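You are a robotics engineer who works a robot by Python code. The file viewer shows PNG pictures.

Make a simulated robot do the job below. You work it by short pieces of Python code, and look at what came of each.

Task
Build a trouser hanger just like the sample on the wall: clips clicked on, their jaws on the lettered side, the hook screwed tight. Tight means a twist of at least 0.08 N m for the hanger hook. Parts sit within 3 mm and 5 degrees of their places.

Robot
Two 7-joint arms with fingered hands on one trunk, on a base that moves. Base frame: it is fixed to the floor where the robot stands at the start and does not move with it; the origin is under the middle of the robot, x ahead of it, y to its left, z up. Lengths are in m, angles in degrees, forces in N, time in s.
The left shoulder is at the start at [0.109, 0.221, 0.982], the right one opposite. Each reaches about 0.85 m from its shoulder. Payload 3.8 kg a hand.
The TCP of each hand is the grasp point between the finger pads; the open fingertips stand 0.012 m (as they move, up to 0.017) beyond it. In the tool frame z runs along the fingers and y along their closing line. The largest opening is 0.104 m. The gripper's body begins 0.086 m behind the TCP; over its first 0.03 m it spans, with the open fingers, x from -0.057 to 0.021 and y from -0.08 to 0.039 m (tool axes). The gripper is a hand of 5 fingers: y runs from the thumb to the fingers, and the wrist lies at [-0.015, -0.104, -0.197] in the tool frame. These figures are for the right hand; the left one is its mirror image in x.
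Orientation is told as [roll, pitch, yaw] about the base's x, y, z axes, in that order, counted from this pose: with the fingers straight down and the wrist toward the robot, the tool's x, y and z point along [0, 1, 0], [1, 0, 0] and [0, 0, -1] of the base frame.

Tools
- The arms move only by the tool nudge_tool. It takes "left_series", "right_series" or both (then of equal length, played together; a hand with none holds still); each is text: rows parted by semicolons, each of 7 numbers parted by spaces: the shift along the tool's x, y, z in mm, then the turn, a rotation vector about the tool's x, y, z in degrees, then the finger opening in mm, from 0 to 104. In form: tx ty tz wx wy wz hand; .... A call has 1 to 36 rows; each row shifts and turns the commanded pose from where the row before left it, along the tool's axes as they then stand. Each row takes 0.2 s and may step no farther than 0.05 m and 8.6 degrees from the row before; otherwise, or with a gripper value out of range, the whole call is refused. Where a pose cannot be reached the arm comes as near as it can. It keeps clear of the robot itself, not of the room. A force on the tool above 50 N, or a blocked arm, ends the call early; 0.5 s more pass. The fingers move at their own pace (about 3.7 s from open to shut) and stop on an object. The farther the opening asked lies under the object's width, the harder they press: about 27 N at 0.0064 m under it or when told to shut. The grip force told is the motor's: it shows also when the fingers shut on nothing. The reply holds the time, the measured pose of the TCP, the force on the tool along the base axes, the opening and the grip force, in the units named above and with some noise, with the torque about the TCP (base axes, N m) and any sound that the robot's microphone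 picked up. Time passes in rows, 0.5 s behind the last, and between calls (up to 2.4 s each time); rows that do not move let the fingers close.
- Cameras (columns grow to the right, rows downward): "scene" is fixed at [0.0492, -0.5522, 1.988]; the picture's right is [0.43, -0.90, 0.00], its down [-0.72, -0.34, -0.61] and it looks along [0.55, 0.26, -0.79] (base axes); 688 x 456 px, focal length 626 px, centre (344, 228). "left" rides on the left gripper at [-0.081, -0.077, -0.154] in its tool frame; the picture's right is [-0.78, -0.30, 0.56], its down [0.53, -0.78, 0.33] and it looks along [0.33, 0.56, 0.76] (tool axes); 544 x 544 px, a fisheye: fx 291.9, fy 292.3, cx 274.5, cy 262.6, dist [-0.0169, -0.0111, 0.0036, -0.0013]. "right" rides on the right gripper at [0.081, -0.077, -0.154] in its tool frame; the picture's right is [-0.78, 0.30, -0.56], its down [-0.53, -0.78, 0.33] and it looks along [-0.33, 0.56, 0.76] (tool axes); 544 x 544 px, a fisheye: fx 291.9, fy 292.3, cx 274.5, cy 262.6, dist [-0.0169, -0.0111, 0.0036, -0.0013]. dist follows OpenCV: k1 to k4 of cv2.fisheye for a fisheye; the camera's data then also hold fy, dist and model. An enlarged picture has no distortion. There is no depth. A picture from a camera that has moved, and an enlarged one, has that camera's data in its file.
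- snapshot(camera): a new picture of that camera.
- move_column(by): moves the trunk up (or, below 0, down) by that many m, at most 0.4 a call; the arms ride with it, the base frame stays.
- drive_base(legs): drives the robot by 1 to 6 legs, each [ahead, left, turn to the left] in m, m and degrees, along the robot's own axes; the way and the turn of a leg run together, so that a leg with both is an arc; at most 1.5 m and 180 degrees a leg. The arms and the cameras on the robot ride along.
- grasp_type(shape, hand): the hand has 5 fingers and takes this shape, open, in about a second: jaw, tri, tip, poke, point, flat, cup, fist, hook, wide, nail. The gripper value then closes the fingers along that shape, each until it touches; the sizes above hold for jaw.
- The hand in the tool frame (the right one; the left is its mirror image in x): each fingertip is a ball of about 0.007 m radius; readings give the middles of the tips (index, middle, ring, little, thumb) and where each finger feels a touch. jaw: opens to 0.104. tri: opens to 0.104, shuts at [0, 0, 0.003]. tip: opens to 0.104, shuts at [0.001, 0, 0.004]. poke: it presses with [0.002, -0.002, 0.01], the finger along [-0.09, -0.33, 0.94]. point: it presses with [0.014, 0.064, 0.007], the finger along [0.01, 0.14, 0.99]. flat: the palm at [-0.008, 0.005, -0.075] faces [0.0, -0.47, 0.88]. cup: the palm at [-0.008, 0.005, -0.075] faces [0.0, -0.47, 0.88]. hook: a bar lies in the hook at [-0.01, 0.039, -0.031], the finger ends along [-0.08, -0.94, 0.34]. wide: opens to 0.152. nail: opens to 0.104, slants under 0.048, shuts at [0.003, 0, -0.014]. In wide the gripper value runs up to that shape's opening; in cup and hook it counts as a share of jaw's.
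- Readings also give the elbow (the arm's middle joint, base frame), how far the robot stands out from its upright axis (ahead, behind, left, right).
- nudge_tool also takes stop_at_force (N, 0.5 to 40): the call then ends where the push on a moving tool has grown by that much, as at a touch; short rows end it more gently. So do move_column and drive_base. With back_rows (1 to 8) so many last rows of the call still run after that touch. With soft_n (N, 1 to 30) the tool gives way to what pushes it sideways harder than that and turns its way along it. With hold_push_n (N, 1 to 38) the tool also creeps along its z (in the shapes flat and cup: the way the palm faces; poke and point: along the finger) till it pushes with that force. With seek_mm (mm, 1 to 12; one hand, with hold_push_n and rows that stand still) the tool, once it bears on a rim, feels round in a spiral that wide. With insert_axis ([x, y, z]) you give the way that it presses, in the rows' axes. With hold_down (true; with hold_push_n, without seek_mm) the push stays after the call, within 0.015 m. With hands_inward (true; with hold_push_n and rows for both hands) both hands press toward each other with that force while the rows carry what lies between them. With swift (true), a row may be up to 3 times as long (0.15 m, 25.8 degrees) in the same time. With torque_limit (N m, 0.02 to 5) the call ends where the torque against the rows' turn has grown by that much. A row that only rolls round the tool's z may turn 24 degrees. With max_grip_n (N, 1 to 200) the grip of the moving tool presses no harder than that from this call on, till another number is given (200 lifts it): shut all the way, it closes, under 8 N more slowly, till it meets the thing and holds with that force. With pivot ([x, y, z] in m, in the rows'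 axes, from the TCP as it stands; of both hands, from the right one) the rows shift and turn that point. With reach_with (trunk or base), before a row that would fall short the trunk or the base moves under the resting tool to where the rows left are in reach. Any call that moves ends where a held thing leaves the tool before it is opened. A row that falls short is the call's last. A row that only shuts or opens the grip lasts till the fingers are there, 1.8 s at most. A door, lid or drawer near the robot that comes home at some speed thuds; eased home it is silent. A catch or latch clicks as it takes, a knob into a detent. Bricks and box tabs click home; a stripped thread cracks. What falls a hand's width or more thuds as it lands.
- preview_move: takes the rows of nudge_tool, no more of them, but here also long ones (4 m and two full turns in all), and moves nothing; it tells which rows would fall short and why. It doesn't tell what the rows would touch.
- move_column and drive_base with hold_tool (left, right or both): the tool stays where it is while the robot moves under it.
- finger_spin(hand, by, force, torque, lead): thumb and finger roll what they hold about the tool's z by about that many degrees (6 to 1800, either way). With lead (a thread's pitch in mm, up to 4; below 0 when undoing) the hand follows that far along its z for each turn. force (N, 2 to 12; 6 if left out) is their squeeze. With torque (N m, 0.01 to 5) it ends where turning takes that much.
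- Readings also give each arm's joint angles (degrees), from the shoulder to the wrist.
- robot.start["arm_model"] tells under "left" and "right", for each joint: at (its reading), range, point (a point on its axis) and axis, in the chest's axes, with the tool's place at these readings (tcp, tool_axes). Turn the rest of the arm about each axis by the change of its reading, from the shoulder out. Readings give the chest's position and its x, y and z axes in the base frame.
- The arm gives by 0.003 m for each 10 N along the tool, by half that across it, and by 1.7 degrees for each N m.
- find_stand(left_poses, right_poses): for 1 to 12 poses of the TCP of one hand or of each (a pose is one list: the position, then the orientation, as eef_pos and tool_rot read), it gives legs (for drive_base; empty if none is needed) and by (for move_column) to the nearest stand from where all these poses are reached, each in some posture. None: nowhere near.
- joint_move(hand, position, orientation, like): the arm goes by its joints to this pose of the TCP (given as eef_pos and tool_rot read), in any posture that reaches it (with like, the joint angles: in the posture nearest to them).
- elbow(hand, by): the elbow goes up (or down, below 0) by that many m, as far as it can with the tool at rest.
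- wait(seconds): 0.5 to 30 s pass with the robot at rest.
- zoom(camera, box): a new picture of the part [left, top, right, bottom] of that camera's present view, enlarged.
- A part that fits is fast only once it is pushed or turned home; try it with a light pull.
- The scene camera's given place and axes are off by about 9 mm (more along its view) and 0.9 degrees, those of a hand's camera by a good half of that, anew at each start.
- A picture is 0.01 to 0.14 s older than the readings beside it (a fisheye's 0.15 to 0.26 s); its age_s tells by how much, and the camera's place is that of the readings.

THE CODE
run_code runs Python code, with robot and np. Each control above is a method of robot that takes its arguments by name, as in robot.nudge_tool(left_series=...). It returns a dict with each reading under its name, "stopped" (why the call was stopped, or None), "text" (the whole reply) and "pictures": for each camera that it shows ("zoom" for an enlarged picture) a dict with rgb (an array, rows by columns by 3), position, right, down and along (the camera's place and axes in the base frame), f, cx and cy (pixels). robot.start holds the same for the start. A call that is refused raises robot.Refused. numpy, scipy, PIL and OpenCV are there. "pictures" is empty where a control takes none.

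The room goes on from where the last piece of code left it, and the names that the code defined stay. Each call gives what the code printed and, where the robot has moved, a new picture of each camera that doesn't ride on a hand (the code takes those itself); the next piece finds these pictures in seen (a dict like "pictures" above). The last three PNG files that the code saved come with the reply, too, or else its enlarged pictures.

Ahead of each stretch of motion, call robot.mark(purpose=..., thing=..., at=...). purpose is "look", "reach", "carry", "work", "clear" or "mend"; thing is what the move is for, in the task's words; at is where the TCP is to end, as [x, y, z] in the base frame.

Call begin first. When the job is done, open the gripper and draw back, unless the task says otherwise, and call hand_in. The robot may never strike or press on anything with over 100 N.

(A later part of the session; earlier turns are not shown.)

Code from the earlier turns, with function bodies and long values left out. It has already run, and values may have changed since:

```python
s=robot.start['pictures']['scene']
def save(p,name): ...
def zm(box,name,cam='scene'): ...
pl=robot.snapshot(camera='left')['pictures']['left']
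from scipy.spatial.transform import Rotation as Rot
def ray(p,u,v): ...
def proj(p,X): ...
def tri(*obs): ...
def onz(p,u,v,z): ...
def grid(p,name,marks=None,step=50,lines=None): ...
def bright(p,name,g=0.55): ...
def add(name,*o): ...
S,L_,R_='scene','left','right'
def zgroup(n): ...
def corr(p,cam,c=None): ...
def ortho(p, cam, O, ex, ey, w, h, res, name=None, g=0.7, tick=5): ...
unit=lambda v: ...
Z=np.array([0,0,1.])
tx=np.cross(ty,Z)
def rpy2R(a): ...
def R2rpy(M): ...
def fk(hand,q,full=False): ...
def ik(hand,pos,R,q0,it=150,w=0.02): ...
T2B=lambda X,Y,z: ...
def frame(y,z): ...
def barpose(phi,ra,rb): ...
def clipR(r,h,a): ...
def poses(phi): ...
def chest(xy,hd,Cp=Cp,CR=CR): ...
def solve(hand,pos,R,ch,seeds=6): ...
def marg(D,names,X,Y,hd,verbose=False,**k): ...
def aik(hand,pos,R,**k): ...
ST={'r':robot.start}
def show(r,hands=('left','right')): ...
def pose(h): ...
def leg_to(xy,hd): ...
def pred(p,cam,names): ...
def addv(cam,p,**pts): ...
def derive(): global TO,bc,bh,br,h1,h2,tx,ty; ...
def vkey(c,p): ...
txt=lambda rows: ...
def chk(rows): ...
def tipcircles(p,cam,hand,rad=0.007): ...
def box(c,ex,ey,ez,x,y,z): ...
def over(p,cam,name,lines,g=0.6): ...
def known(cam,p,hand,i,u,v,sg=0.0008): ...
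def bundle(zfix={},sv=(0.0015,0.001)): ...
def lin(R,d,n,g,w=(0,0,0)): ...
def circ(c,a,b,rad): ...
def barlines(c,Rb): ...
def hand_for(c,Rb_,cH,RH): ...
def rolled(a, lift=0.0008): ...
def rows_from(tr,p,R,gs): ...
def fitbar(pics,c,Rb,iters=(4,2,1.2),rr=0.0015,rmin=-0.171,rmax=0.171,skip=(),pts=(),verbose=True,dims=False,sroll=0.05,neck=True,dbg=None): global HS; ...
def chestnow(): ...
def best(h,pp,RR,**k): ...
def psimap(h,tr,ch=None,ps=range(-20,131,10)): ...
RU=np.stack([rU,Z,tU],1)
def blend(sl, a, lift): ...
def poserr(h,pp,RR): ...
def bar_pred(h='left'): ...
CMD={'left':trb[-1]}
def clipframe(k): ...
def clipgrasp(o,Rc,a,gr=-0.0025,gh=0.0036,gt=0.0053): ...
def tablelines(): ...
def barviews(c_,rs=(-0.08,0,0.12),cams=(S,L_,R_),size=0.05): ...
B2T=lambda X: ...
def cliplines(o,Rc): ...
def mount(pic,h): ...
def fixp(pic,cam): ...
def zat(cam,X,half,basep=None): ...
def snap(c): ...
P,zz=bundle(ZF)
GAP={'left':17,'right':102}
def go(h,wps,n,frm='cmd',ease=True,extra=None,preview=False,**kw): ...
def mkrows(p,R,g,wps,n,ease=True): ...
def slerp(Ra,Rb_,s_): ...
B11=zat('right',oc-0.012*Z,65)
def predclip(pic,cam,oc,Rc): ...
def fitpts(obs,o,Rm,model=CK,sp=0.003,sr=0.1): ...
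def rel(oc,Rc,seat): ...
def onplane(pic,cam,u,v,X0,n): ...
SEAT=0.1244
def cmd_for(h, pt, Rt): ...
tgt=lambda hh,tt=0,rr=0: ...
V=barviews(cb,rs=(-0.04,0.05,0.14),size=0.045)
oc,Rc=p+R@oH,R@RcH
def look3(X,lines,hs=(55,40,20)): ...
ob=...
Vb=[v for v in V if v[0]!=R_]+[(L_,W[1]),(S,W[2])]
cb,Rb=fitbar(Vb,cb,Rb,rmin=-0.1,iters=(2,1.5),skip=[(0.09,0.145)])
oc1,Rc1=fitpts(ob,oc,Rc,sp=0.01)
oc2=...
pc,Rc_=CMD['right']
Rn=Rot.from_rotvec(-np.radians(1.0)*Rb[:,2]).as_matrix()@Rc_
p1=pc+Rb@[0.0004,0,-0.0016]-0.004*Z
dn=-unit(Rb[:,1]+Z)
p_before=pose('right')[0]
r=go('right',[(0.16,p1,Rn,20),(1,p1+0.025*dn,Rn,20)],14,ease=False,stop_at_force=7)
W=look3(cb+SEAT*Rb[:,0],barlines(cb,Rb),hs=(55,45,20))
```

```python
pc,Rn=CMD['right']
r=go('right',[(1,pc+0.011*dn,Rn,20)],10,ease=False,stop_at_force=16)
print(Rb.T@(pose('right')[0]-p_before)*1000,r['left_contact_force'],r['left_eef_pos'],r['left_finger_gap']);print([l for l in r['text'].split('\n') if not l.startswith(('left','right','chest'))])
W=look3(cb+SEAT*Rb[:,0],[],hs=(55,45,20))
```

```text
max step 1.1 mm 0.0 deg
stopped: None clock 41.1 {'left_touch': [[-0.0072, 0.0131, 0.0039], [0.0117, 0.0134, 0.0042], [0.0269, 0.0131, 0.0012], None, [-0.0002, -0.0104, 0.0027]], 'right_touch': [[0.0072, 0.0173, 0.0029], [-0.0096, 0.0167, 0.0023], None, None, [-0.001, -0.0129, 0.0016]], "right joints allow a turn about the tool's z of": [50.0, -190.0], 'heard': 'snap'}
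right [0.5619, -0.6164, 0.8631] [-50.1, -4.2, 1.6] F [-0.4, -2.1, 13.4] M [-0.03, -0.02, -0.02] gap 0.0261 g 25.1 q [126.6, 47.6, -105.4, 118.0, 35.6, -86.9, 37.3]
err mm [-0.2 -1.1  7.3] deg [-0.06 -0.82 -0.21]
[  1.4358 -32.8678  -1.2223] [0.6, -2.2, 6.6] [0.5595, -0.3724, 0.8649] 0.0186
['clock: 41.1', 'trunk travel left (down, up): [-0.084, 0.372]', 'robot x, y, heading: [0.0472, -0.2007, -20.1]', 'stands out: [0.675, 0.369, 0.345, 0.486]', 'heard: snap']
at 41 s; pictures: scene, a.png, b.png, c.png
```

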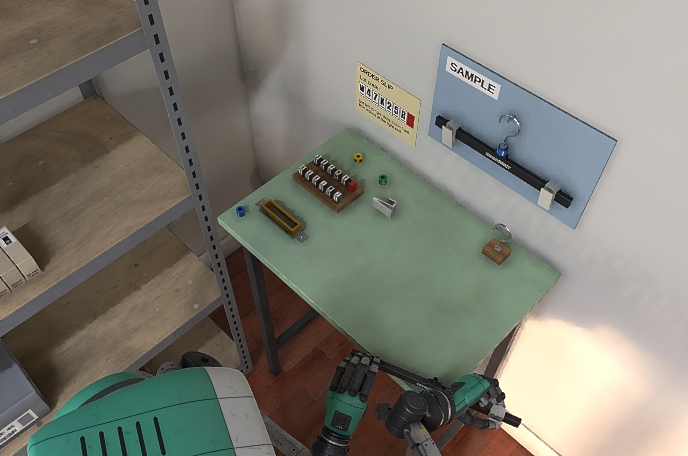

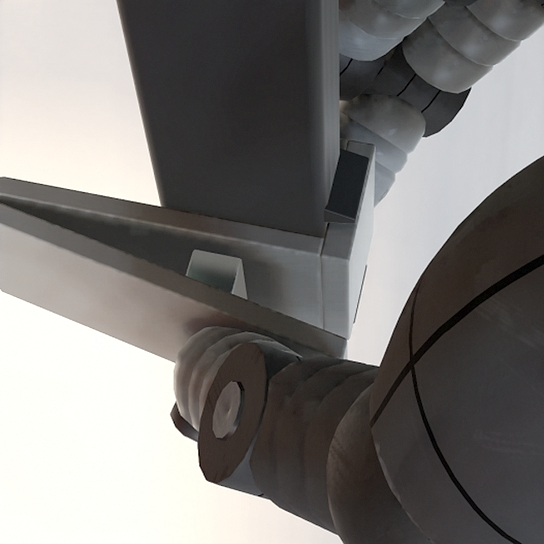

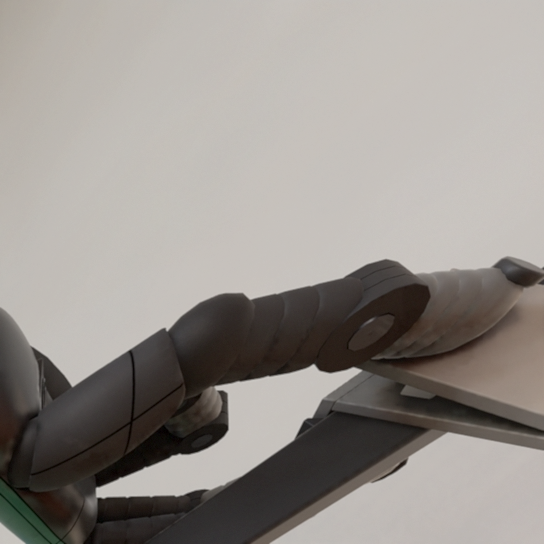

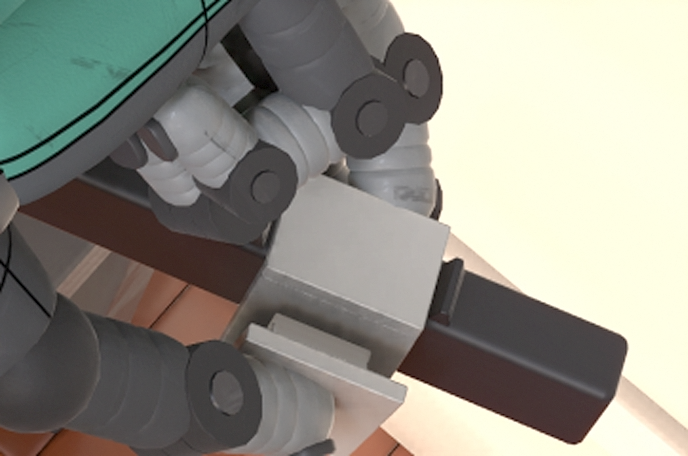

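```python
pc,Rn=CMD['right'];pRest=pc-0.0095*dn
r=go('right',[(1,pRest-0.007*dn,Rn,20)],4)
print(r['left_contact_force'],r['left_eef_pos'],r['left_finger_gap'])
W=look3(cb+SEAT*Rb[:,0],barlines(cb,Rb),hs=(55,45,20))
```

```text
max step 5.0 mm 0.0 deg
stopped: None clock 42.6 {'left_touch': [[-0.0068, 0.0143, 0.0041], [0.0121, 0.0133, 0.0036], None, None, [0.0001, -0.0105, 0.0026]], 'right_touch': [[0.0089, 0.0154, 0.0041], [-0.0087, 0.0174, 0.0029], None, None, [0.0007, -0.0141, 0.002]], "right joints allow a turn about the tool's z of": [60.0, -180.0]}
right [0.562, -0.6168, 0.8737] [-49.9, -3.5, 1.9] F [1.2, -0.1, -0.1] M [-0.01, 0.03, 0.09] gap 0.0251 g 23.5 q [127.5, 48.0, -104.1, 117.9, 37.6, -87.1, 35.4]
err mm [ 0.2 -1.5  1.4] deg [ 0.12 -0.11  0.1 ]
[0.8, 0.0, -0.1] [0.5605, -0.3716, 0.8616] 0.0201
at 43 s; pictures: scene, a.png, b.png, c.png
```

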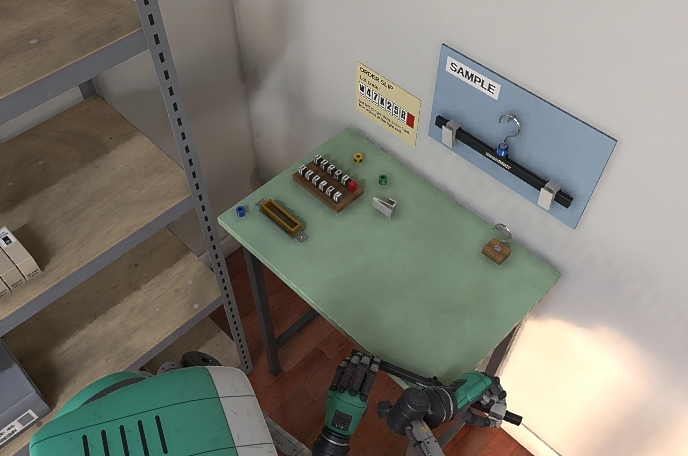

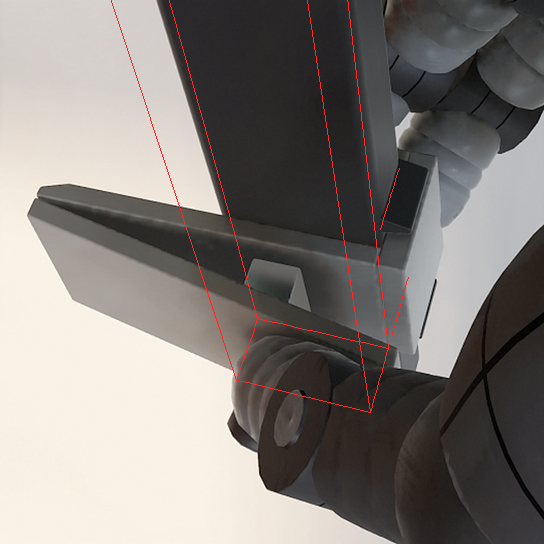

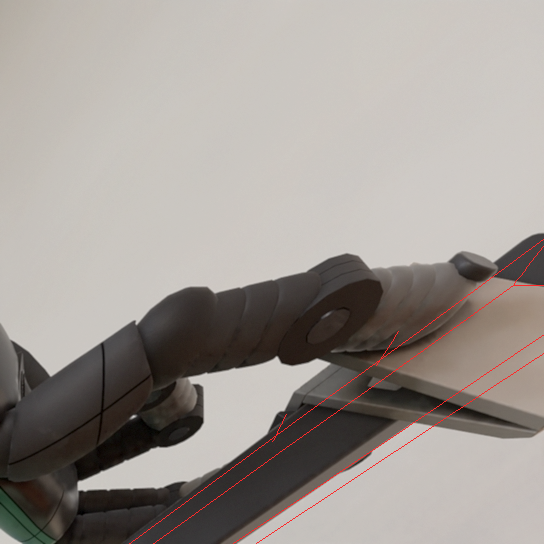

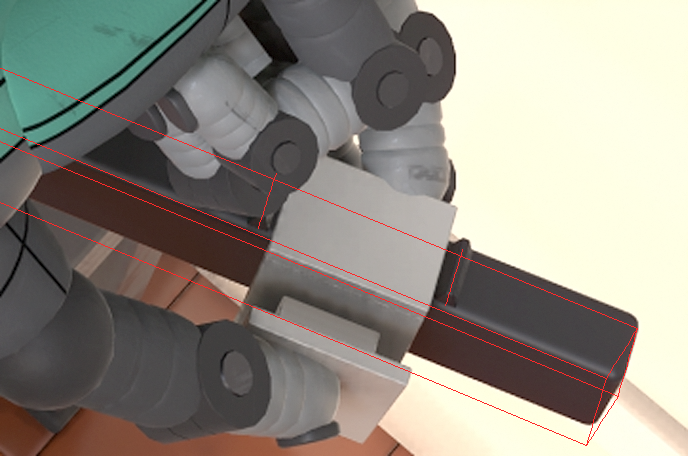

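```python
p,R=pose('right');X=p+R@[-0.025,0.01,-0.04]
L=[]
for zz_ in(-0.02,-0.03,-0.04,-0.05): L.append([p+R@[-0.026,y,zz_] for y in(-0.01,0.04)])
for y in(-0.01,0,0.01,0.02,0.03,0.04): L.append([p+R@[-0.026,y,zz_] for zz_ in(-0.02,-0.05)])
W=look3(X,L,hs=(90,60,25));print(r['right_fingertips'])
```

```text
[[0.0092, 0.021, 0.0043], [-0.0078, 0.0216, 0.0025], [-0.025, -0.0032, -0.0668], [-0.0371, -0.006, -0.0708], [0.002, -0.0183, 0.0021]]
at 43 s; pictures: a.png, b.png, c.png
```

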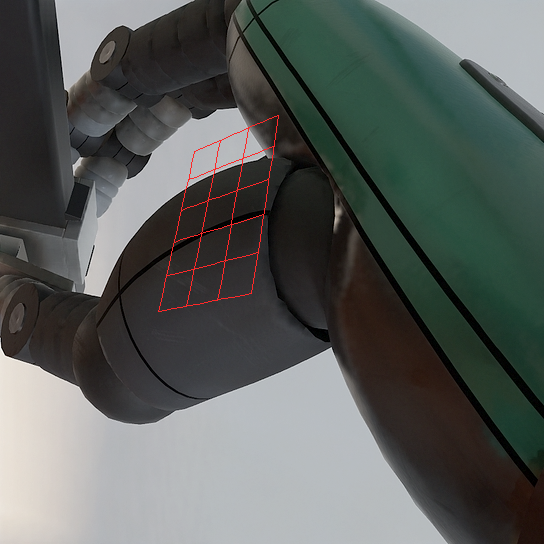

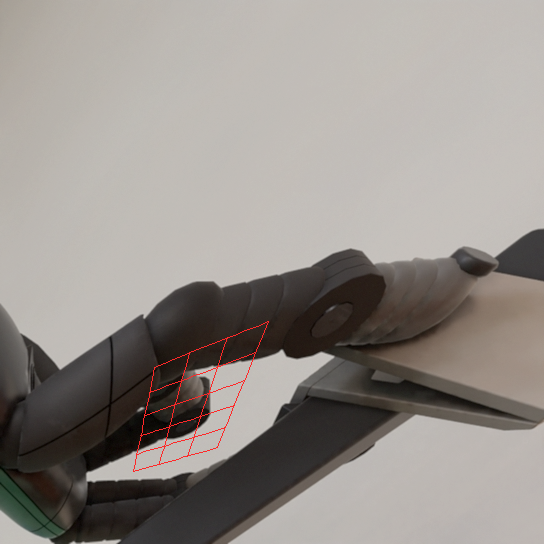

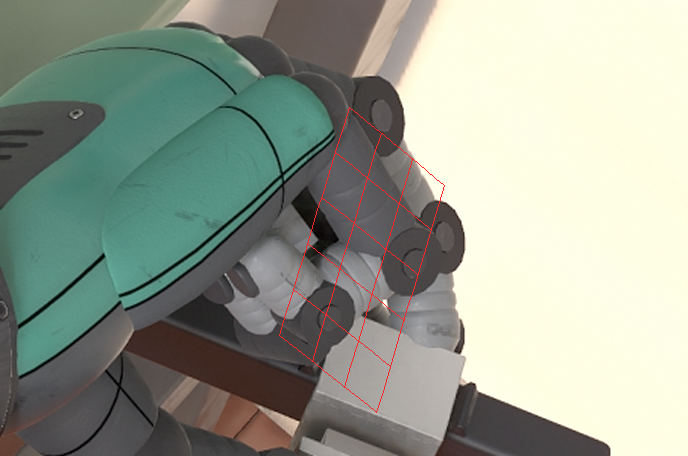

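```python
rU=unit(Rb[:,0]*[1,1,0]);tU=np.cross(rU,Z);RU=np.stack([rU,Z,tU],1);cU=cb.copy();print(B2T(cU),np.degrees(np.arcsin(rU@tx)))
o1,Rc1=clipframe('c1')
D={}
D['R_hold']=('right',cU+0.055*rU,frame(Z,-tU))
D['L_hold']=('left',*pose('left'))
D['L_pick']=('left',*clipgrasp(o1,Rc1,55));D['L_pick_up']=('left',D['L_pick'][1]+0.05*Z,D['L_pick'][2])
D['L_place']=('left',*clipgrasp(cU-0.125*rU,RU,55))
D['L_ring']=('left',P['blue'],rpy2R([0,0,-20]))
D['L_ringp']=('left',cU+0.04*Z,rpy2R([0,0,-50]))
D['L_hook']=('left',P['flange']+0.10*Z,rpy2R([0,0,-20]))
D['L_hook25']=('left',P['flange']+0.10*Z,rpy2R([0,-25,-20]))
for yw in(30,0,-30,-60,-90,-120,-150): D['s%d'%yw]=('left',cU+0.12*Z,rpy2R([0,0,yw]))
allN=list(D);res=[]
for X in np.arange(-0.60,-0.33,0.02):
    for Y in np.arange(-0.05,0.36,0.04):
        for hd in(-55,-47,-40,-33,-27,-20,-10):
            res.append((X,Y,hd,*marg(D,allN,X,Y,hd)))
res=np.array(res);print(allN)
NA=['R_hold','L_pick','L_pick_up','L_place','L_ring','L_ringp'];NS=['s0','s-30','s-60','s-90','s-120']
for nm,N in(('A',NA),('A+S',NA+NS),('all25',NA+NS+['L_hook25']),('all',NA+NS+['L_hook']),('B25',['R_hold','L_hook25']+NS),('B',['R_hold','L_hook']+NS),('S',['R_hold','s30','s-150']+NS)):
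    m=res[:,[3+allN.index(n) for n in N]].min(1);print(nm)
    for i in np.argsort(-m)[:3]: print('   ',res[i,:3].round(2),res[i,3:].round(0).astype(int))
print('now',marg(D,allN,*B2T(np.r_[ST['r']['robot x, y, heading'][:2],0])[:2],-20.1).round(0))
```

```text
[0.0284 0.0289 0.8623] 20.519882270330065
['R_hold', 'L_hold', 'L_pick', 'L_pick_up', 'L_place', 'L_ring', 'L_ringp', 'L_hook', 'L_hook25', 's30', 's0', 's-30', 's-60', 's-90', 's-120', 's-150']
A
    [ -0.42   0.27 -20.  ] [ 16  14  15  14  11  12  16 -50  -1 -50  -7   7  18  21  17   3]
    [ -0.5    0.31 -40.  ] [ 44  19  21  20  10  15  37 -50 -50  -7   9  26  36  40  37  23]
    [ -0.5    0.35 -47.  ] [ 54  19  18  18  11  10  37 -50  12 -50   9  25  34  40  41  27]
A+S
    [ -0.52   0.35 -47.  ] [ 59  19  14   9  13  13  38 -50 -50 -50  11  24  33  42  39  14]
    [ -0.5    0.31 -40.  ] [ 44  19  21  20  10  15  37 -50 -50  -7   9  26  36  40  37  23]
    [ -0.5    0.35 -47.  ] [ 54  19  18  18  11  10  37 -50  12 -50   9  25  34  40  41  27]
all25
    [ -0.5    0.35 -47.  ] [ 54  19  18  18  11  10  37 -50  12 -50   9  25  34  40  41  27]
    [ -0.54   0.35 -55.  ] [ 51  23  26  23   8  17  37 -50   8  -3  14  23  32  41  38  28]
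    [ -0.48   0.31 -40.  ] [ 40  19  18  16   8  11  35 -50  23  -7   7  25  33  41  38  27]
all
    [ -0.44   0.35 -55.  ] [ 49  15  17  16   0   1  29  17  39 -10   3  20  28  36  39  36]
    [ -0.4    0.31 -40.  ] [ 26  12  12  10   2  -1  31  10  40 -13   0  16  29  39  40  34]
    [ -0.42   0.35 -55.  ] [ 45  13  15  16  -1  -1  29  30  36 -11   0  17  27  38  40  34]
B25
    [ -0.56  -0.05 -40.  ] [ 29   7  17  13  -1   7  21 -50  35  10  23  26  31  40  30  16]
    [ -0.56  -0.01 -47.  ] [ 26   5  34  32  -6  32  17 -50  46  10  22  23  27  37  33  19]
    [ -0.58  -0.05 -40.  ] [ 26   9 -50 -50   3 -50  25 -50  21   8  21  30  35  38  29  14]
B
    [ -0.52   0.07 -55.  ] [ 32   2  34  31 -50  26   8  27  52   8  16  16  18  26  34  27]
    [ -0.5    0.03 -47.  ] [ 39   1  37  33 -19  27   7  29  51   6  17  15  18  26  34  25]
    [ -0.5    0.11 -55.  ] [ 40   5  31  27 -50  24   8  35  46   3  15  17  18  24  35  29]
S
    [ -0.56  -0.05 -47.  ] [ 19   4  30  28  -2 -50  17 -50  44  13  21  22  27  38  32  19]
    [ -0.6    0.03 -33.  ] [ 47  21 -50 -50   6  43  39 -50 -50  14  21  30  39  38  30  13]
    [ -0.58  -0.01 -27.  ] [ 46  19 -50 -50   7  32  37 -50 -50  13  20  30  38  37  31  13]
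now [ 31.  34. -50. -50.  13.  47.  39. -50. -50.   3.  20.  31.  37.  36.  26. -50.]
at 43 s; pictures: none, as the robot has not moved
```

```python
plc=corr(pl,L_);sc=corr(s,S)
# shelf front beam: plane through the left camera and two points on it, cut with scene rays
n=np.cross(ray(plc,279,300)[1],ray(plc,280,530)[1])
for uv in[(10,300),(100,252),(185,205),(5,112),(140,45)]:
    o,d=ray(sc,*uv);X=o+d*((plc['position']-o)@n)/(d@n);print(uv,X.round(3),B2T(X).round(3))
sel=res[(res[:,1]<0.25)]
for nm,N in(('A',NA),('A+S',NA+NS[1:]),('all25',NA+NS[1:]+['L_hook25'])):
    m=sel[:,[3+allN.index(n) for n in N]].min(1);print(nm)
    for i in np.argsort(-m)[:5]: print('   ',sel[i,:3].round(2),sel[i,3:].round(0).astype(int))
_=marg(D,allN,-0.50,0.2,-33,True)
```

```text
(10, 300) [0.293 0.149 1.139] [-0.447  0.544  1.139]
(100, 252) [0.468 0.146 1.05 ] [-0.281  0.6    1.05 ]
(185, 205) [0.689 0.13  0.954] [-0.068  0.659  0.954]
(5, 112) [ 0.23  -0.231  1.73 ] [-0.378  0.164  1.73 ]
(140, 45) [ 0.324 -0.265  1.729] [-0.279  0.164  1.729]
A
    [ -0.38   0.23 -10.  ] [  7  16  12  11   6  14  12 -50   1 -44 -13   3  14  18  14   1]
    [ -0.44   0.23 -20.  ] [ 15  21  19  18   6  20  24 -50   8 -16   2  17  25  28  24  11]
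    [ -0.48   0.23 -27.  ] [ 24  25  20  17   5  24  33 -50 -50  -6   9  26  33  37  32  19]
    [ -0.4    0.23 -10.  ] [  8  15   6   5   9  18  12 -50 -50 -51 -13   3  14  17  12  -3]
    [ -0.42   0.19 -10.  ] [  7  23   9   7   5  26  19 -50 -50 -20  -1  13  21  23  18   5]
A+S
    [ -0.44   0.23 -20.  ] [ 15  21  19  18   6  20  24 -50   8 -16   2  17  25  28  24  11]
    [ -0.48   0.23 -27.  ] [ 24  25  20  17   5  24  33 -50 -50  -6   9  26  33  37  32  19]
    [ -0.42   0.19 -10.  ] [  7  23   9   7   5  26  19 -50 -50 -20  -1  13  21  23  18   5]
    [ -0.42   0.23 -20.  ] [ 12  21  19  20   4  16  24 -50  15 -16   0  17  26  29  26  14]
    [ -0.4    0.23 -10.  ] [  8  15   6   5   9  18  12 -50 -50 -51 -13   3  14  17  12  -3]
all25
    [ -0.44   0.23 -20.  ] [ 15  21  19  18   6  20  24 -50   8 -16   2  17  25  28  24  11]
    [ -0.42   0.23 -20.  ] [ 12  21  19  20   4  16  24 -50  15 -16   0  17  26  29  26  14]
    [ -0.5    0.23 -33.  ] [ 32  27  23  23   3  26  39 -50  17  -5  10  25  37  40  38  27]
    [ -0.46   0.23 -27.  ] [ 21  23  20  21   3  21  33 -50  22  -7   7  25  34  37  34  22]
    [ -0.36   0.23 -10.  ] [  5  16  13  13   4  11  12 -50   6 -41 -14   2  14  18  15   4]
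  R_hold (30, array([ 15.,   8.,  -6., 114., -35.,  30.,  54.]), array([ 0.14, -0.26, -0.27]), array([ 0.42, -0.21, -0.1 ]))
  L_hold (31, array([  26.,    9.,  -59.,  112., -117.,  -84.,   69.]), array([ 0.18,  0.24, -0.26]), array([ 0.3 , -0.04, -0.14]))
  L_pick (24, array([ 122.,   17., -118.,   44., -126.,   91., -147.]), array([0.29, 0.28, 0.14]), array([0.59, 0.18, 0.22]))
  L_pick_up (23, array([ 127.,   16., -117.,   42.,   55.,  -92.,   28.]), array([0.28, 0.28, 0.16]), array([0.58, 0.18, 0.27]))
  L_place (-1, array([  31.,  -20.,  -27.,  145.,  -31., -111.,   46.]), array([ 0.2 ,  0.11, -0.22]), array([0.22, 0.11, 0.11]))
  L_ring (30, array([-32.,  65.,  79., 114.,  77., -81.,  11.]), array([-0.01,  0.5 , -0.09]), array([0.22, 0.53, 0.15]))
  L_ringp (38, array([132.,  25., -93., 104.,  77., -75.,  66.]), array([0.25, 0.32, 0.18]), array([0.32, 0.  , 0.23]))
  L_hook None
  L_hook25 (28, array([109.,   6., -49.,  40.,  17., -64.,  40.]), array([0.31, 0.23, 0.11]), array([0.54, 0.11, 0.32]))
  s30 (-4, array([ 142.,   -5.,  -95.,   64.,   91., -119.,  123.]), array([0.22, 0.16, 0.22]), array([ 0.33, -0.13,  0.32]))
  s0 (10, array([ 144.,    6.,  -94.,   82.,   87., -105.,  103.]), array([0.22, 0.22, 0.24]), array([ 0.3 , -0.09,  0.31]))
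  s-30 (23, array([147.,  17., -96.,  93.,  88., -85.,  80.]), array([0.2 , 0.28, 0.24]), array([ 0.29, -0.04,  0.3 ]))
  s-60 (35, array([135.,  25., -85.,  97.,  87., -77.,  49.]), array([0.23, 0.32, 0.2 ]), array([0.31, 0.02, 0.31]))
  s-90 (40, array([124.,  26., -74.,  91.,  96., -75.,  12.]), array([0.26, 0.32, 0.16]), array([0.34, 0.05, 0.33]))
  s-120 (39, array([128.,  23., -81.,  78., 120., -76., -28.]), array([0.26, 0.31, 0.18]), array([0.4 , 0.06, 0.34]))
  s-150 (28, array([ 139.,   12., -102.,   58.,  -29.,   87.,  110.]), array([0.24, 0.25, 0.21]), array([0.44, 0.04, 0.36]))
at 43 s; pictures: none, as the robot has not moved
```

```python
a_,b_=onz(sc,10,300,0.9),onz(sc,185,205,0.9);print('beam heading',np.degrees(np.arctan2(*(b_-a_)[1::-1])))
def mkD(phi,ra,rb):
    c,r_,t_=barpose(phi,ra,rb);R_u=np.stack([r_,Z,t_],1);E=dict(D)
    E['R_hold']=('right',c+0.055*r_,frame(Z,-t_));E['L_place']=('left',*clipgrasp(c-0.125*r_,R_u,55));E['L_place_up']=('left',E['L_place'][1]+0.06*Z,E['L_place'][2]);return E
for phi in(12,):
    E=mkD(phi,-0.095,0.028);allN=list(E);res=[]
    for X in np.arange(-0.60,-0.38,0.01):
        for Y in np.arange(0.05,0.27,0.03):
            for hd in(-40,-33,-27,-20,-13):
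                res.append((X,Y,hd,*marg(E,allN,X,Y,hd)))
    res=np.array(res);print(allN)
    for nm,N in(('A',NA+['L_place_up']),('all25',NA+NS[1:]+['L_hook25','L_place_up'])):
        m=res[:,[3+allN.index(n) for n in N]].min(1);print(nm)
        for i in np.argsort(-m)[:5]: print('   ',res[i,:3].round(2),res[i,3:].round(0).astype(int))
_=marg(E,['R_hold','L_pick','L_place','L_place_up','L_ring'],-0.48,0.2,-25,True)
pc,Rn=CMD['right']
RRh=frame(Z,-tU)@Rot.from_euler('z',0,degrees=True).as_matrix();pRh=cU+0.055*rU
wps=[(0.08,pRest,Rn,44),(0.3,pRest+0.05*Z,Rn,44),(0.55,pRest+0.06*Z+0.07*tU-0.03*rU,slerp(Rn,RRh,.45),44),(0.85,pRh+0.05*tU,RRh,44),(1,pRh,RRh,44)]
tr=go('right',wps,24,preview=True);print(len(tr))
print([ (RU.T@(a+b@[0.086,-0.085,-0.165]-cb)).round(2).tolist() for a,b in tr[::3]])
_=psimap('right',tr[::3])
```

```text
beam heading -26.43510632075273
['R_hold', 'L_hold', 'L_pick', 'L_pick_up', 'L_place', 'L_ring', 'L_ringp', 'L_hook', 'L_hook25', 's30', 's0', 's-30', 's-60', 's-90', 's-120', 's-150', 'L_place_up']
A
    [ -0.44   0.26 -20.  ] [ 12  16  11   9  10  16  18 -50 -50 -50  -5  10  19  22  18   1  13]
    [ -0.43   0.26 -20.  ] [ 11  16  16  14   8  14  18 -50 -50 -45  -4  11  20  23  18   4  11]
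    [ -0.47   0.26 -27.  ] [ 19  20  17  14   8  19  27 -50 -50 -14   7  20  28  31  27  12  11]
    [ -0.42   0.26 -20.  ] [ 10  16  16  16   7  13  18 -50   5 -38  -4  11  20  23  19   6  10]
    [ -0.5    0.26 -33.  ] [ 27  23  14  10   7  22  36 -50 -50  -5  10  27  36  39  35  21  10]
all25
    [ -0.46   0.26 -27.  ] [ 17  20  22  20   6  17  27 -50   9 -14   7  20  28  32  28  15  10]
    [ -0.41   0.26 -20.  ] [  9  15  17  17   6  11  18 -50   9 -34  -4  11  20  24  20   8   9]
    [ -0.49   0.26 -33.  ] [ 26  22  23  21   5  20  36 -50   9  -5   9  27  35  39  35  23   9]
    [ -0.42   0.26 -20.  ] [ 10  16  16  16   7  13  18 -50   5 -38  -4  11  20  23  19   6  10]
    [ -0.45   0.26 -27.  ] [ 16  20  20  18   5  15  27 -50  16 -13   6  20  28  32  28  16   8]
  R_hold (16, array([   2.,   48.,  -15.,  128., -120.,  -41.,  150.]), array([ 0.08, -0.43, -0.2 ]), array([ 0.34, -0.25, -0.13]))
  L_pick (22, array([115.,   4., -99.,  34.,  37., -93.,  26.]), array([0.31, 0.21, 0.12]), array([0.59, 0.08, 0.22]))
  L_place (3, array([  58.,   19.,  -39.,  141.,   20., -110.,   88.]), array([ 0.29,  0.3 , -0.13]), array([0.23, 0.09, 0.12]))
  L_place_up (6, array([  86.,   31.,  -47.,  138.,   46., -106.,  107.]), array([0.3 , 0.35, 0.  ]), array([0.21, 0.09, 0.17]))
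  L_ring (29, array([ -5.,  70.,  52., 115.,  74., -84.,  13.]), array([ 0.05,  0.5 , -0.08]), array([0.26, 0.48, 0.17]))
max step 15.4 mm 8.2 deg
right hand would fall short: row 18, 19, 20, 21, 22, 23, 24, 25, 26, 27 (row 18: joint 4 at its end (1 is at the shoulder); short by 0.006 m and 3.0 degrees; another posture of the arm reaches the last pose; with reach_with the robot looks for a place from which the rows are in reach)
right fingertips at the last pose, as now bent (base frame): [[0.573, -0.542, 0.884], [0.572, -0.559, 0.884], [0.503, -0.577, 0.859], [0.498, -0.589, 0.857], [0.571, -0.549, 0.845]]
36
[[-0.06, 0.04, 0.1], [-0.06, 0.04, 0.1], [-0.06, 0.05, 0.1], [-0.06, 0.07, 0.1], [-0.06, 0.09, 0.1], [-0.06, 0.09, 0.16], [-0.05, 0.07, 0.23], [-0.04, 0.02, 0.24], [-0.03, -0.04, 0.24], [-0.03, -0.08, 0.22], [-0.03, -0.08, 0.2], [-0.03, -0.08, 0.18]]
      -20  -10    0   10   20   30   40   50   60   70   80   90  100  110  120  130
   0  -12   -3    5   14   20   16   14   13   13   13   15   18   22   26   26   20
   1  -11   -3    5   14   20   17   15   13   13   14   16   18   22   26   26   20
   2  -12   -3    5   14   19   16   14   12   12   13   15   18   22   26   26   20
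   3  -14   -5    3   12   16   13   11   10   10   11   13   16   20   25   26   20
   4  -14   -5    3   11   15   12    9    8    9   10   12   16   20   25   26   18
   5   -8    1    9    9    9    9    9    9    9    9    9    9    9    9    9    9
   6   -4   -4   -4   -4   -4   -4   -4   -4   -4   -4   -4   -4   -4   -4   -4   -4
   7  -15   -3   -3   -3   -3   -3   -3   -3   -3   -3   -3   -3   -3   -3   -3   -3
   8  -30   -7   10   10   10   10   10   10   10   10   10   10   10   10   10   10
   9  -27   -6   18   21   21   21   21   21   21   21   21   21   21    6   12   13
  10  -22   -2   21   24   24   24   24   24   24   24   24   24   24   11    9   13
  11  -15    3   24   28   28   28   28   28   28   28   28   28   28   15    7   11
at 43 s; pictures: scene
```

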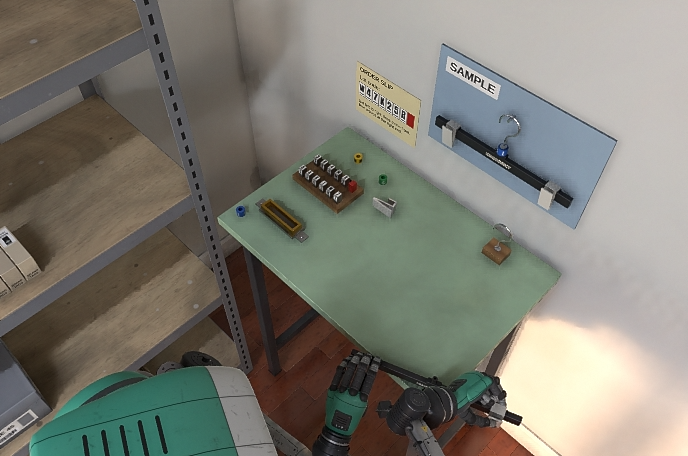

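```python
robot.mark(purpose='clear',thing='first clip',at=(pRest+0.05*Z).round(4).tolist())
pc,Rn=CMD['right'];pUp=pRest+0.052*Z-0.015*rU
rows=np.vstack([lin(Rn,pRest-pc,2,20),lin(Rn,[0,0,0],1,42),mkrows(pRest,Rn,42,[(1,pUp,Rn,60)],4)[0]])
r=show(robot.nudge_tool(right_series=txt(rows)));CMD['right']=(pUp,Rn)
r=show(robot.grasp_type(shape='jaw',hand='right'),['right']);GAP['right']=104
V=barviews(cb,rs=(-0.05,0.03,0.14),size=0.045,cams=(S,L_))
cb,Rb=fitbar(V,cb,Rb,rmin=-0.1,iters=(4,2,1.5),skip=[(0.09,0.145)]);print(cb,Rot.from_matrix(RU.T@Rb).as_rotvec(degrees=True))
def setU():
    global rU,tU,RU,cU
    rU=unit(Rb[:,0]*[1,1,0]);tU=np.cross(rU,Z);RU=np.stack([rU,Z,tU],1);cU=cb.copy();b=B2T(cU);ph=np.arcsin(rU@tx);print('bar in table',b,'phi',np.degrees(ph).round(1),'chord',-b[0]/np.sin(ph),b[1]/np.cos(ph))
setU()
RRh=frame(Z,-tU)@Rot.from_euler('z',-3,degrees=True).as_matrix();print(RRh.T@rU);pRh=cU+0.056*rU+0.0015*tU-0.0012*Z
wps=[(0.62,cU+0.065*rU+0.05*Z+0.018*tU,slerp(Rn,RRh,.8),42),(1,pRh+0.028*tU,RRh,42)]
tr=go('right',wps,20,preview=True,extra=lin(RRh,-0.028*tU,2,42));print(len(tr))
print([ (RU.T@(a+b@[0.086,-0.085,-0.165]-cb)).round(2).tolist() for a,b in tr[::3]])
print([ (RU.T@(a+b@[0,-max(29,59-3*i)/1000,0.003]-cb)*1000).round(0).tolist() for i,(a,b) in enumerate(tr)][::2])
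print([ (RU.T@(a+b@[-0.011,max(29,59-3*i)/1000,0.003]-cb)*1000).round(0).tolist() for i,(a,b) in enumerate(tr)][::2])
zm([470,385,530,430],'a.png')
```

```text
stopped: None clock 45.3 {'left_touch': [[-0.0053, 0.0129, 0.0041], [0.0132, 0.0131, 0.0043], [0.0261, 0.0112, 0.0009], None, [0.0009, -0.0108, 0.0029]], "right joints allow a turn about the tool's z of": [120.0, -160.0]}
left [0.5603, -0.3717, 0.8612] [87.2, -86.5, -84.8] F [-0.1, 0.7, -0.5] M [-0.02, -0.05, 0.01] gap 0.0198 g 9.4 q [58.9, 17.7, -82.0, 106.2, -87.4, -98.1, 74.8]
right [0.5617, -0.6003, 0.9182] [-49.7, -3.4, 1.7] F [0.5, -0.3, 0.0] M [-0.01, 0.0, 0.03] gap 0.0582 g 0.1 q [131.0, 45.6, -100.4, 116.8, 43.2, -90.5, 32.7]
stopped: None clock 46.2 {'left_touch': [[-0.0074, 0.0135, 0.0043], [0.0132, 0.0129, 0.0044], [0.027, 0.0103, 0.0008], None, [0.0004, -0.0122, 0.0026]]}
right [0.5617, -0.6004, 0.9179] [-49.7, -3.4, 1.7] F [1.3, -0.1, -0.1] M [0.03, 0.0, -0.01] gap 0.0948 g 0.0 q [131.0, 45.6, -100.4, 116.8, 43.2, -90.5, 32.7]
n [(27, 0.06), (23, 0.19), (31, 0.2), (40, 0.05), (43, 0.16)] neck 35 0.16 moved [-0.2 -0.4 -0.6] [-0.43  0.19 -0.26]
[ 0.5684 -0.4956  0.862 ] [ 1.5892  0.1992 -0.0802]
bar in table [0.0289 0.0292 0.862 ] phi 20.7 chord -0.08165533643907351 0.031263891325357736
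[-0.9986 -0.0523  0.    ]
max step 14.0 mm 7.7 deg
every row is in reach
right fingertips at the last pose, as now bent (base frame): [[0.571, -0.543, 0.918], [0.573, -0.56, 0.92], [0.569, -0.577, 0.921], [0.55, -0.592, 0.92], [0.569, -0.555, 0.801]]
20
[[-0.07, 0.09, 0.11], [-0.06, 0.08, 0.14], [-0.05, 0.05, 0.17], [-0.04, 0.02, 0.19], [-0.03, -0.02, 0.19], [-0.03, -0.05, 0.19], [-0.03, -0.08, 0.19]]
[[107.0, 46.0, 67.0], [104.0, 37.0, 59.0], [98.0, 29.0, 49.0], [90.0, 24.0, 38.0], [81.0, 22.0, 30.0], [73.0, 23.0, 24.0], [67.0, 18.0, 23.0], [63.0, 5.0, 23.0], [60.0, -12.0, 24.0], [58.0, -25.0, 26.0]]
[[109.0, 69.0, -49.0], [100.0, 76.0, -40.0], [91.0, 83.0, -29.0], [83.0, 86.0, -16.0], [77.0, 84.0, -4.0], [73.0, 79.0, 5.0], [70.0, 76.0, 11.0], [68.0, 63.0, 17.0], [66.0, 47.0, 22.0], [66.0, 33.0, 25.0]]
at 47 s; pictures: scene, a.png
```

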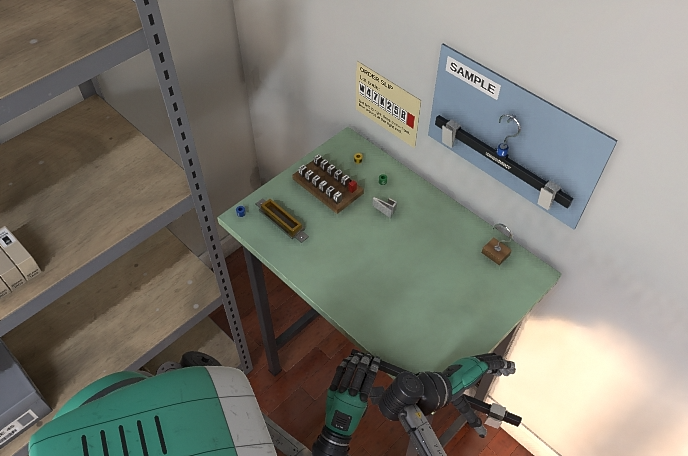

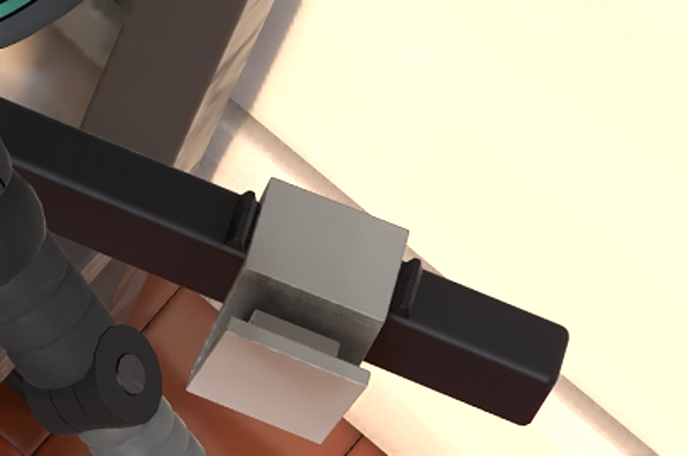

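```python
robot.mark(purpose='reach',thing='hanger bar',at=pRh.round(4).tolist())
wps=[(0.55,cU+0.065*rU+0.05*Z+0.02*tU,slerp(Rn,RRh,.8),42),(0.86,pRh+0.028*tU+0.002*Z,RRh,42),(1,pRh,RRh,42)]
r=go('right',wps,23);print(r['right_elbow'],r['left_eef_pos'])
def tipsin(h,o,Rm):
    p,R=pose(h);print(h,'tips',[(Rm.T@(p+R@np.array(t)-o)*1000).round(1).tolist() for t in ST['r'][h+'_fingertips']])
    if ST['r'].get(h+'_touch'): print(h,'touch',[t and (Rm.T@(p+R@np.array(t)-o)*1000).round(1).tolist() for t in ST['r'][h+'_touch']])
tipsin('right',cb,Rb)
snap(R_);snap(L_)
for cam,hh,n in zip((R_,L_,S),(75,55,25),'abc'):
    z=zat(cam,cb+0.065*rU,hh);over(z,cam,n+'.png',barlines(cb,Rb)+tipcircles(z,cam,'right'),g=0.75)
```

```text
max step 11.7 mm 7.3 deg
stopped: None clock 51.8 {'left_touch': [[-0.0063, 0.0132, 0.0038], [0.0125, 0.0128, 0.0038], [0.027, 0.0115, 0.0016], None, [0.0015, -0.0127, 0.0027]], "right joints allow a turn about the tool's z of": [210.0, -110.0]}
right [0.5674, -0.5522, 0.8618] [-93.6, -87.1, 94.8] F [-0.1, 0.1, 0.8] M [0.0, 0.01, 0.03] gap 0.0415 g 0.1 q [91.4, 63.2, -107.6, 113.0, -86.1, -72.0, 145.1]
err mm [-0.5 -0.6  1. ] deg [ 0.11 -0.18  0.15]
[0.1269, -0.7276, 0.9203] [0.5602, -0.3717, 0.8612]
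right tips [[49.0, 27.4, -3.2], [66.0, 28.6, -2.6], [81.5, 29.3, 0.8], [97.6, 33.4, 13.7], [58.6, -30.0, 0.0]]
at 52 s; pictures: scene, a.png, b.png, c.png
```

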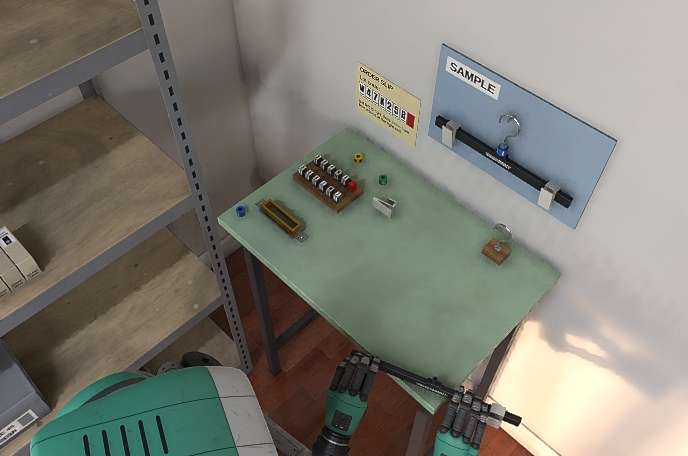

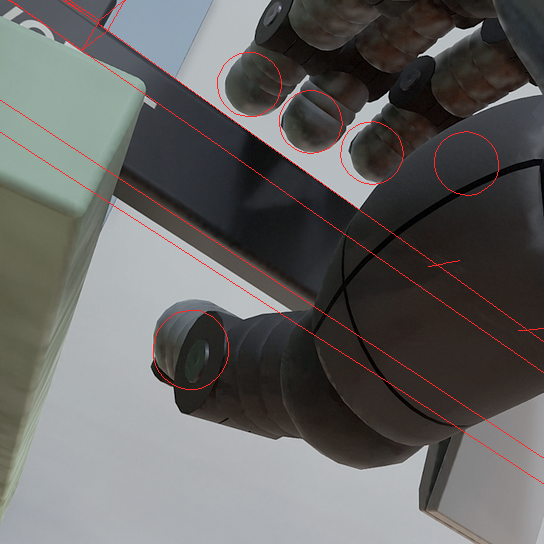

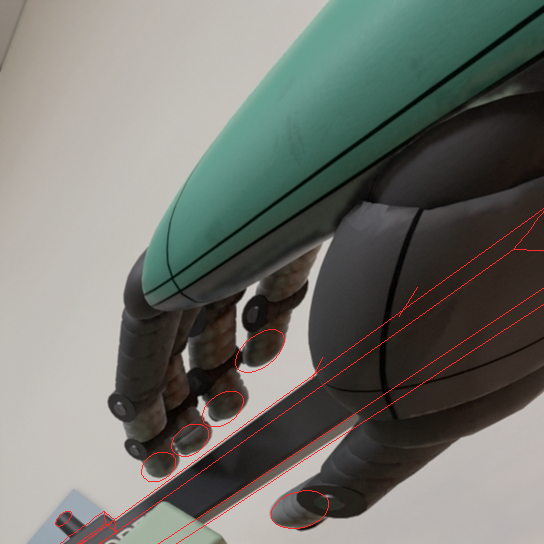

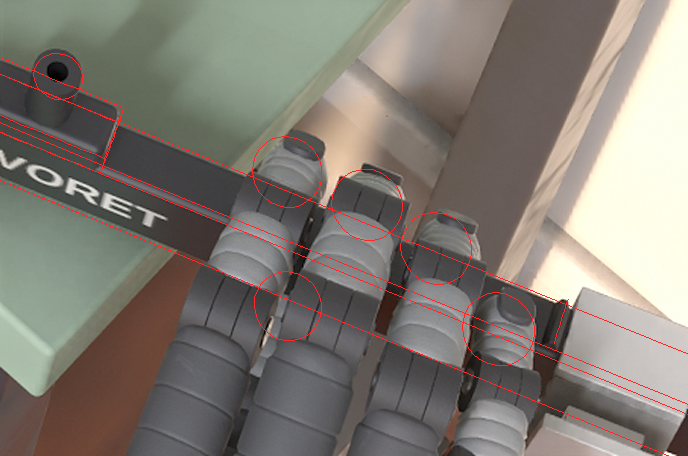

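```python
pRh2=pRh-0.0015*tU-0.0008*Z
r=go('right',[(1,pRh2,RRh,32)],1,extra=lin(RRh,[0,0,0],2,16));print(r['left_contact_force'])
tipsin('right',cb,Rb)
for phi,ra,rb_ in((20,-0.098,-0.025),):
    E=mkD(phi,ra,rb_);c_=barpose(phi,ra,rb_)[0];E['L_ringp']=('left',c_+0.04*Z,rpy2R([0,0,-60]))
    for yw in(30,0,-30,-60,-90,-120,-150): E['s%d'%yw]=('left',c_+0.12*Z,rpy2R([0,0,yw]))
    allN=list(E);res=[]
    for X in np.arange(-0.58,-0.36,0.01):
        for Y in np.arange(-0.04,0.25,0.03):
            for hd in(-47,-40,-33,-27,-20,-13):
                res.append((X,Y,hd,*marg(E,allN,X,Y,hd)))
    res=np.array(res);print(allN)
    for nm,N in(('A',NA+['L_place_up']),('all25',NA+NS[1:]+['L_hook25','L_place_up'])):
        m=res[:,[3+allN.index(n) for n in N]].min(1);print(nm)
        for i in np.argsort(-m)[:7]: print('   ',res[i,:3].round(2),res[i,3:].round(0).astype(int))
_=marg(E,['R_hold','L_pick','L_place','L_place_up','L_ring'],-0.48,0.2,-27,True)
```

```text
max step 1.7 mm 0.0 deg
stopped: None clock 53.5 {'left_mean force': [-0.08, 0.19, 0.24], 'left_touch': [[-0.0062, 0.0134, 0.0044], [0.0108, 0.0124, 0.0042], [0.0267, 0.0106, 0.0014], None, [0.0005, -0.0117, 0.0025]], 'right_mean force': [0.67, -0.37, 0.4], 'right_touch': [[0.0072, 0.0123, 0.0038], [-0.0097, 0.0115, 0.0037], [-0.0267, 0.0117, 0.0002], None, [0.0006, -0.0128, 0.0026]], "right joints allow a turn about the tool's z of": [210.0, -110.0]}
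right [0.5698, -0.5525, 0.8621] [-94.4, -86.9, 95.5] F [-0.2, 0.1, 0.5] M [-0.05, -0.04, -0.01] gap 0.0188 g 15.2 q [91.4, 62.9, -107.5, 112.7, -86.1, -72.0, 145.1]
err mm [ 0.4 -0.9  2.1] deg [-0.09 -0.24  0.06]
[1.2, 0.5, 0.1]
right tips [[50.4, 16.6, -4.5], [66.9, 17.8, -3.8], [83.4, 17.0, -1.2], [98.8, 16.8, 11.2], [56.1, -16.1, -2.4]]
right touch [[49.1, 12.0, -4.5], [66.0, 12.1, -4.4], [83.0, 13.3, -0.9], None, [57.0, -12.7, -2.7]]
['R_hold', 'L_hold', 'L_pick', 'L_pick_up', 'L_place', 'L_ring', 'L_ringp', 'L_hook', 'L_hook25', 's30', 's0', 's-30', 's-60', 's-90', 's-120', 's-150', 'L_place_up']
A
    [ -0.44   0.23 -20.  ] [ 20  21  19  18  16  20  16 -50   8 -50 -14   4  15  17  12 -50  18]
    [ -0.48   0.23 -27.  ] [ 29  25  20  17  15  24  25 -50 -50 -50   1  14  23  26  20 -50  17]
    [ -0.43   0.23 -20.  ] [ 19  21  20  19  14  18  16 -50  12 -50 -13   4  15  18  13 -50  17]
    [ -0.45   0.23 -20.  ] [ 21  20  16  14  17  21  16 -50 -50 -50 -15   4  14  17  10 -50  19]
    [ -0.42   0.23 -20.  ] [ 18  21  19  20  13  16  16 -50  15 -50 -12   5  15  19  14  -4  16]
    [ -0.47   0.23 -27.  ] [ 27  24  22  21  13  22  25 -50  18 -50   1  15  24  27  21 -50  16]
    [ -0.42   0.2  -13.  ] [ 13  22  15  14  13  23  13 -50   4 -50 -17   2  12  15   9 -50  16]
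all25
    [ -0.47   0.23 -27.  ] [ 27  24  22  21  13  22  25 -50  18 -50   1  15  24  27  21 -50  16]
    [ -0.46   0.23 -27.  ] [ 26  23  20  21  12  21  26 -50  22 -50   1  15  24  27  22   5  15]
    [ -0.5    0.23 -33.  ] [ 36  27  23  23  12  26  34 -50  17 -50  10  23  32  35  29   7  15]
    [ -0.45   0.2  -20.  ] [ 18  26  22  21  11  25  22 -50  14 -50  -3  12  21  23  18  -2  14]
    [ -0.45   0.23 -27.  ] [ 24  23  20  20  11  19  26 -50  25 -50   2  15  24  28  23   8  14]
    [ -0.49   0.2  -27.  ] [ 28  27  21  18  11  30  31 -50  12 -18   8  21  29  31  26   5  14]
    [ -0.49   0.23 -33.  ] [ 34  27  22  22  11  24  34 -50  25 -15  10  23  32  35  30  14  13]
  R_hold (26, array([  8.,   6.,  12., 118., -41.,  38.,  67.]), array([ 0.11, -0.26, -0.28]), array([ 0.39, -0.31, -0.11]))
  L_pick (25, array([ 123.,    7., -121.,   41.,   58.,  -90.,   33.]), array([0.29, 0.23, 0.15]), array([0.59, 0.1 , 0.22]))
  L_place (9, array([ 103.,   29.,  -76.,  135.,   42., -102.,  133.]), array([0.3 , 0.34, 0.07]), array([0.23, 0.02, 0.11]))
  L_place_up (12, array([ 113.,   28.,  -72.,  132.,   54., -102.,  133.]), array([0.29, 0.33, 0.11]), array([0.2 , 0.02, 0.17]))
  L_ring (28, array([-15.,  69.,  62., 116.,  75., -83.,  13.]), array([ 0.03,  0.5 , -0.08]), array([0.25, 0.49, 0.17]))
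at 54 s; pictures: scene
```

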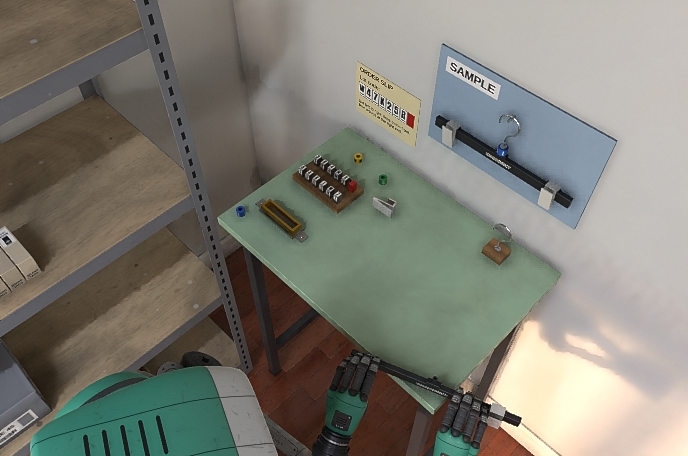

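```python
X,e=tri((sc,194,200),(plc,277,258));print(X,e,B2T(X))
for uv in[(194,197),(148,33),(228,300)]:
    o,d=ray(sc,*uv);k=((np.array([0.735,0.14])-o[:2])@d[:2])/(d[:2]@d[:2]);print(uv,o+k*d)
zs=X[2]
for uv in[(10,298),(100,248),(185,201)]: print(B2T(onz(sc,*uv,zs)))
for uv in[(277,300),(278,400),(279,530)]: print('L',B2T(onz(plc,*uv,zs)))
V=barviews(cb,rs=(-0.06,0.0,0.15),size=0.04)
cb,Rb=fitbar(V,cb,Rb,rmin=-0.1,iters=(3,2,1.5),skip=[(0.035,0.145)]);print(cb,Rot.from_matrix(RU.T@Rb).as_rotvec(degrees=True));tipsin('right',cb,Rb)
for cam,hh,n in zip((R_,L_,S),(60,40,25),'abc'):
    z=zat(cam,cb+0.065*rU,hh);over(z,cam,n+'.png',[],g=0.65)
```

```text
[0.6972 0.1063 0.9807] [4.5, 4.5] [-0.0524  0.6394  0.9807]
(194, 197) [0.7332 0.1418 0.9276]
(148, 33) [0.7353 0.1397 1.3556]
(228, 300) [0.7406 0.1344 0.4774]
[-0.4467  0.6849  0.9807]
[-0.2642  0.6661  0.9807]
[-0.0709  0.6457  0.9807]
L [-0.1061  0.6449  0.9807]
L [-0.2289  0.6456  0.9807]
L [-0.4059  0.6466  0.9807]
n [(51, 0.05), (49, 0.05), (24, 0.19), (26, 0.25), (23, 0.21), (25, 0.15), (25, 0.14), (18, 0.13)] neck 52 0.15 moved [-0.5  0.3  0.1] [-0.47 -0.04 -0.  ]
[ 0.5683 -0.4951  0.8623] [ 1.1188 -0.0363 -0.0816]
right tips [[50.9, 16.4, -4.4], [67.4, 17.5, -3.8], [83.8, 16.7, -1.2], [99.3, 16.4, 11.2], [56.6, -16.3, -2.7]]
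right touch [[49.6, 11.7, -4.5], [66.5, 11.8, -4.4], [83.4, 13.0, -0.9], None, [57.5, -13.0, -2.9]]
at 54 s; pictures: a.png, b.png, c.png
```

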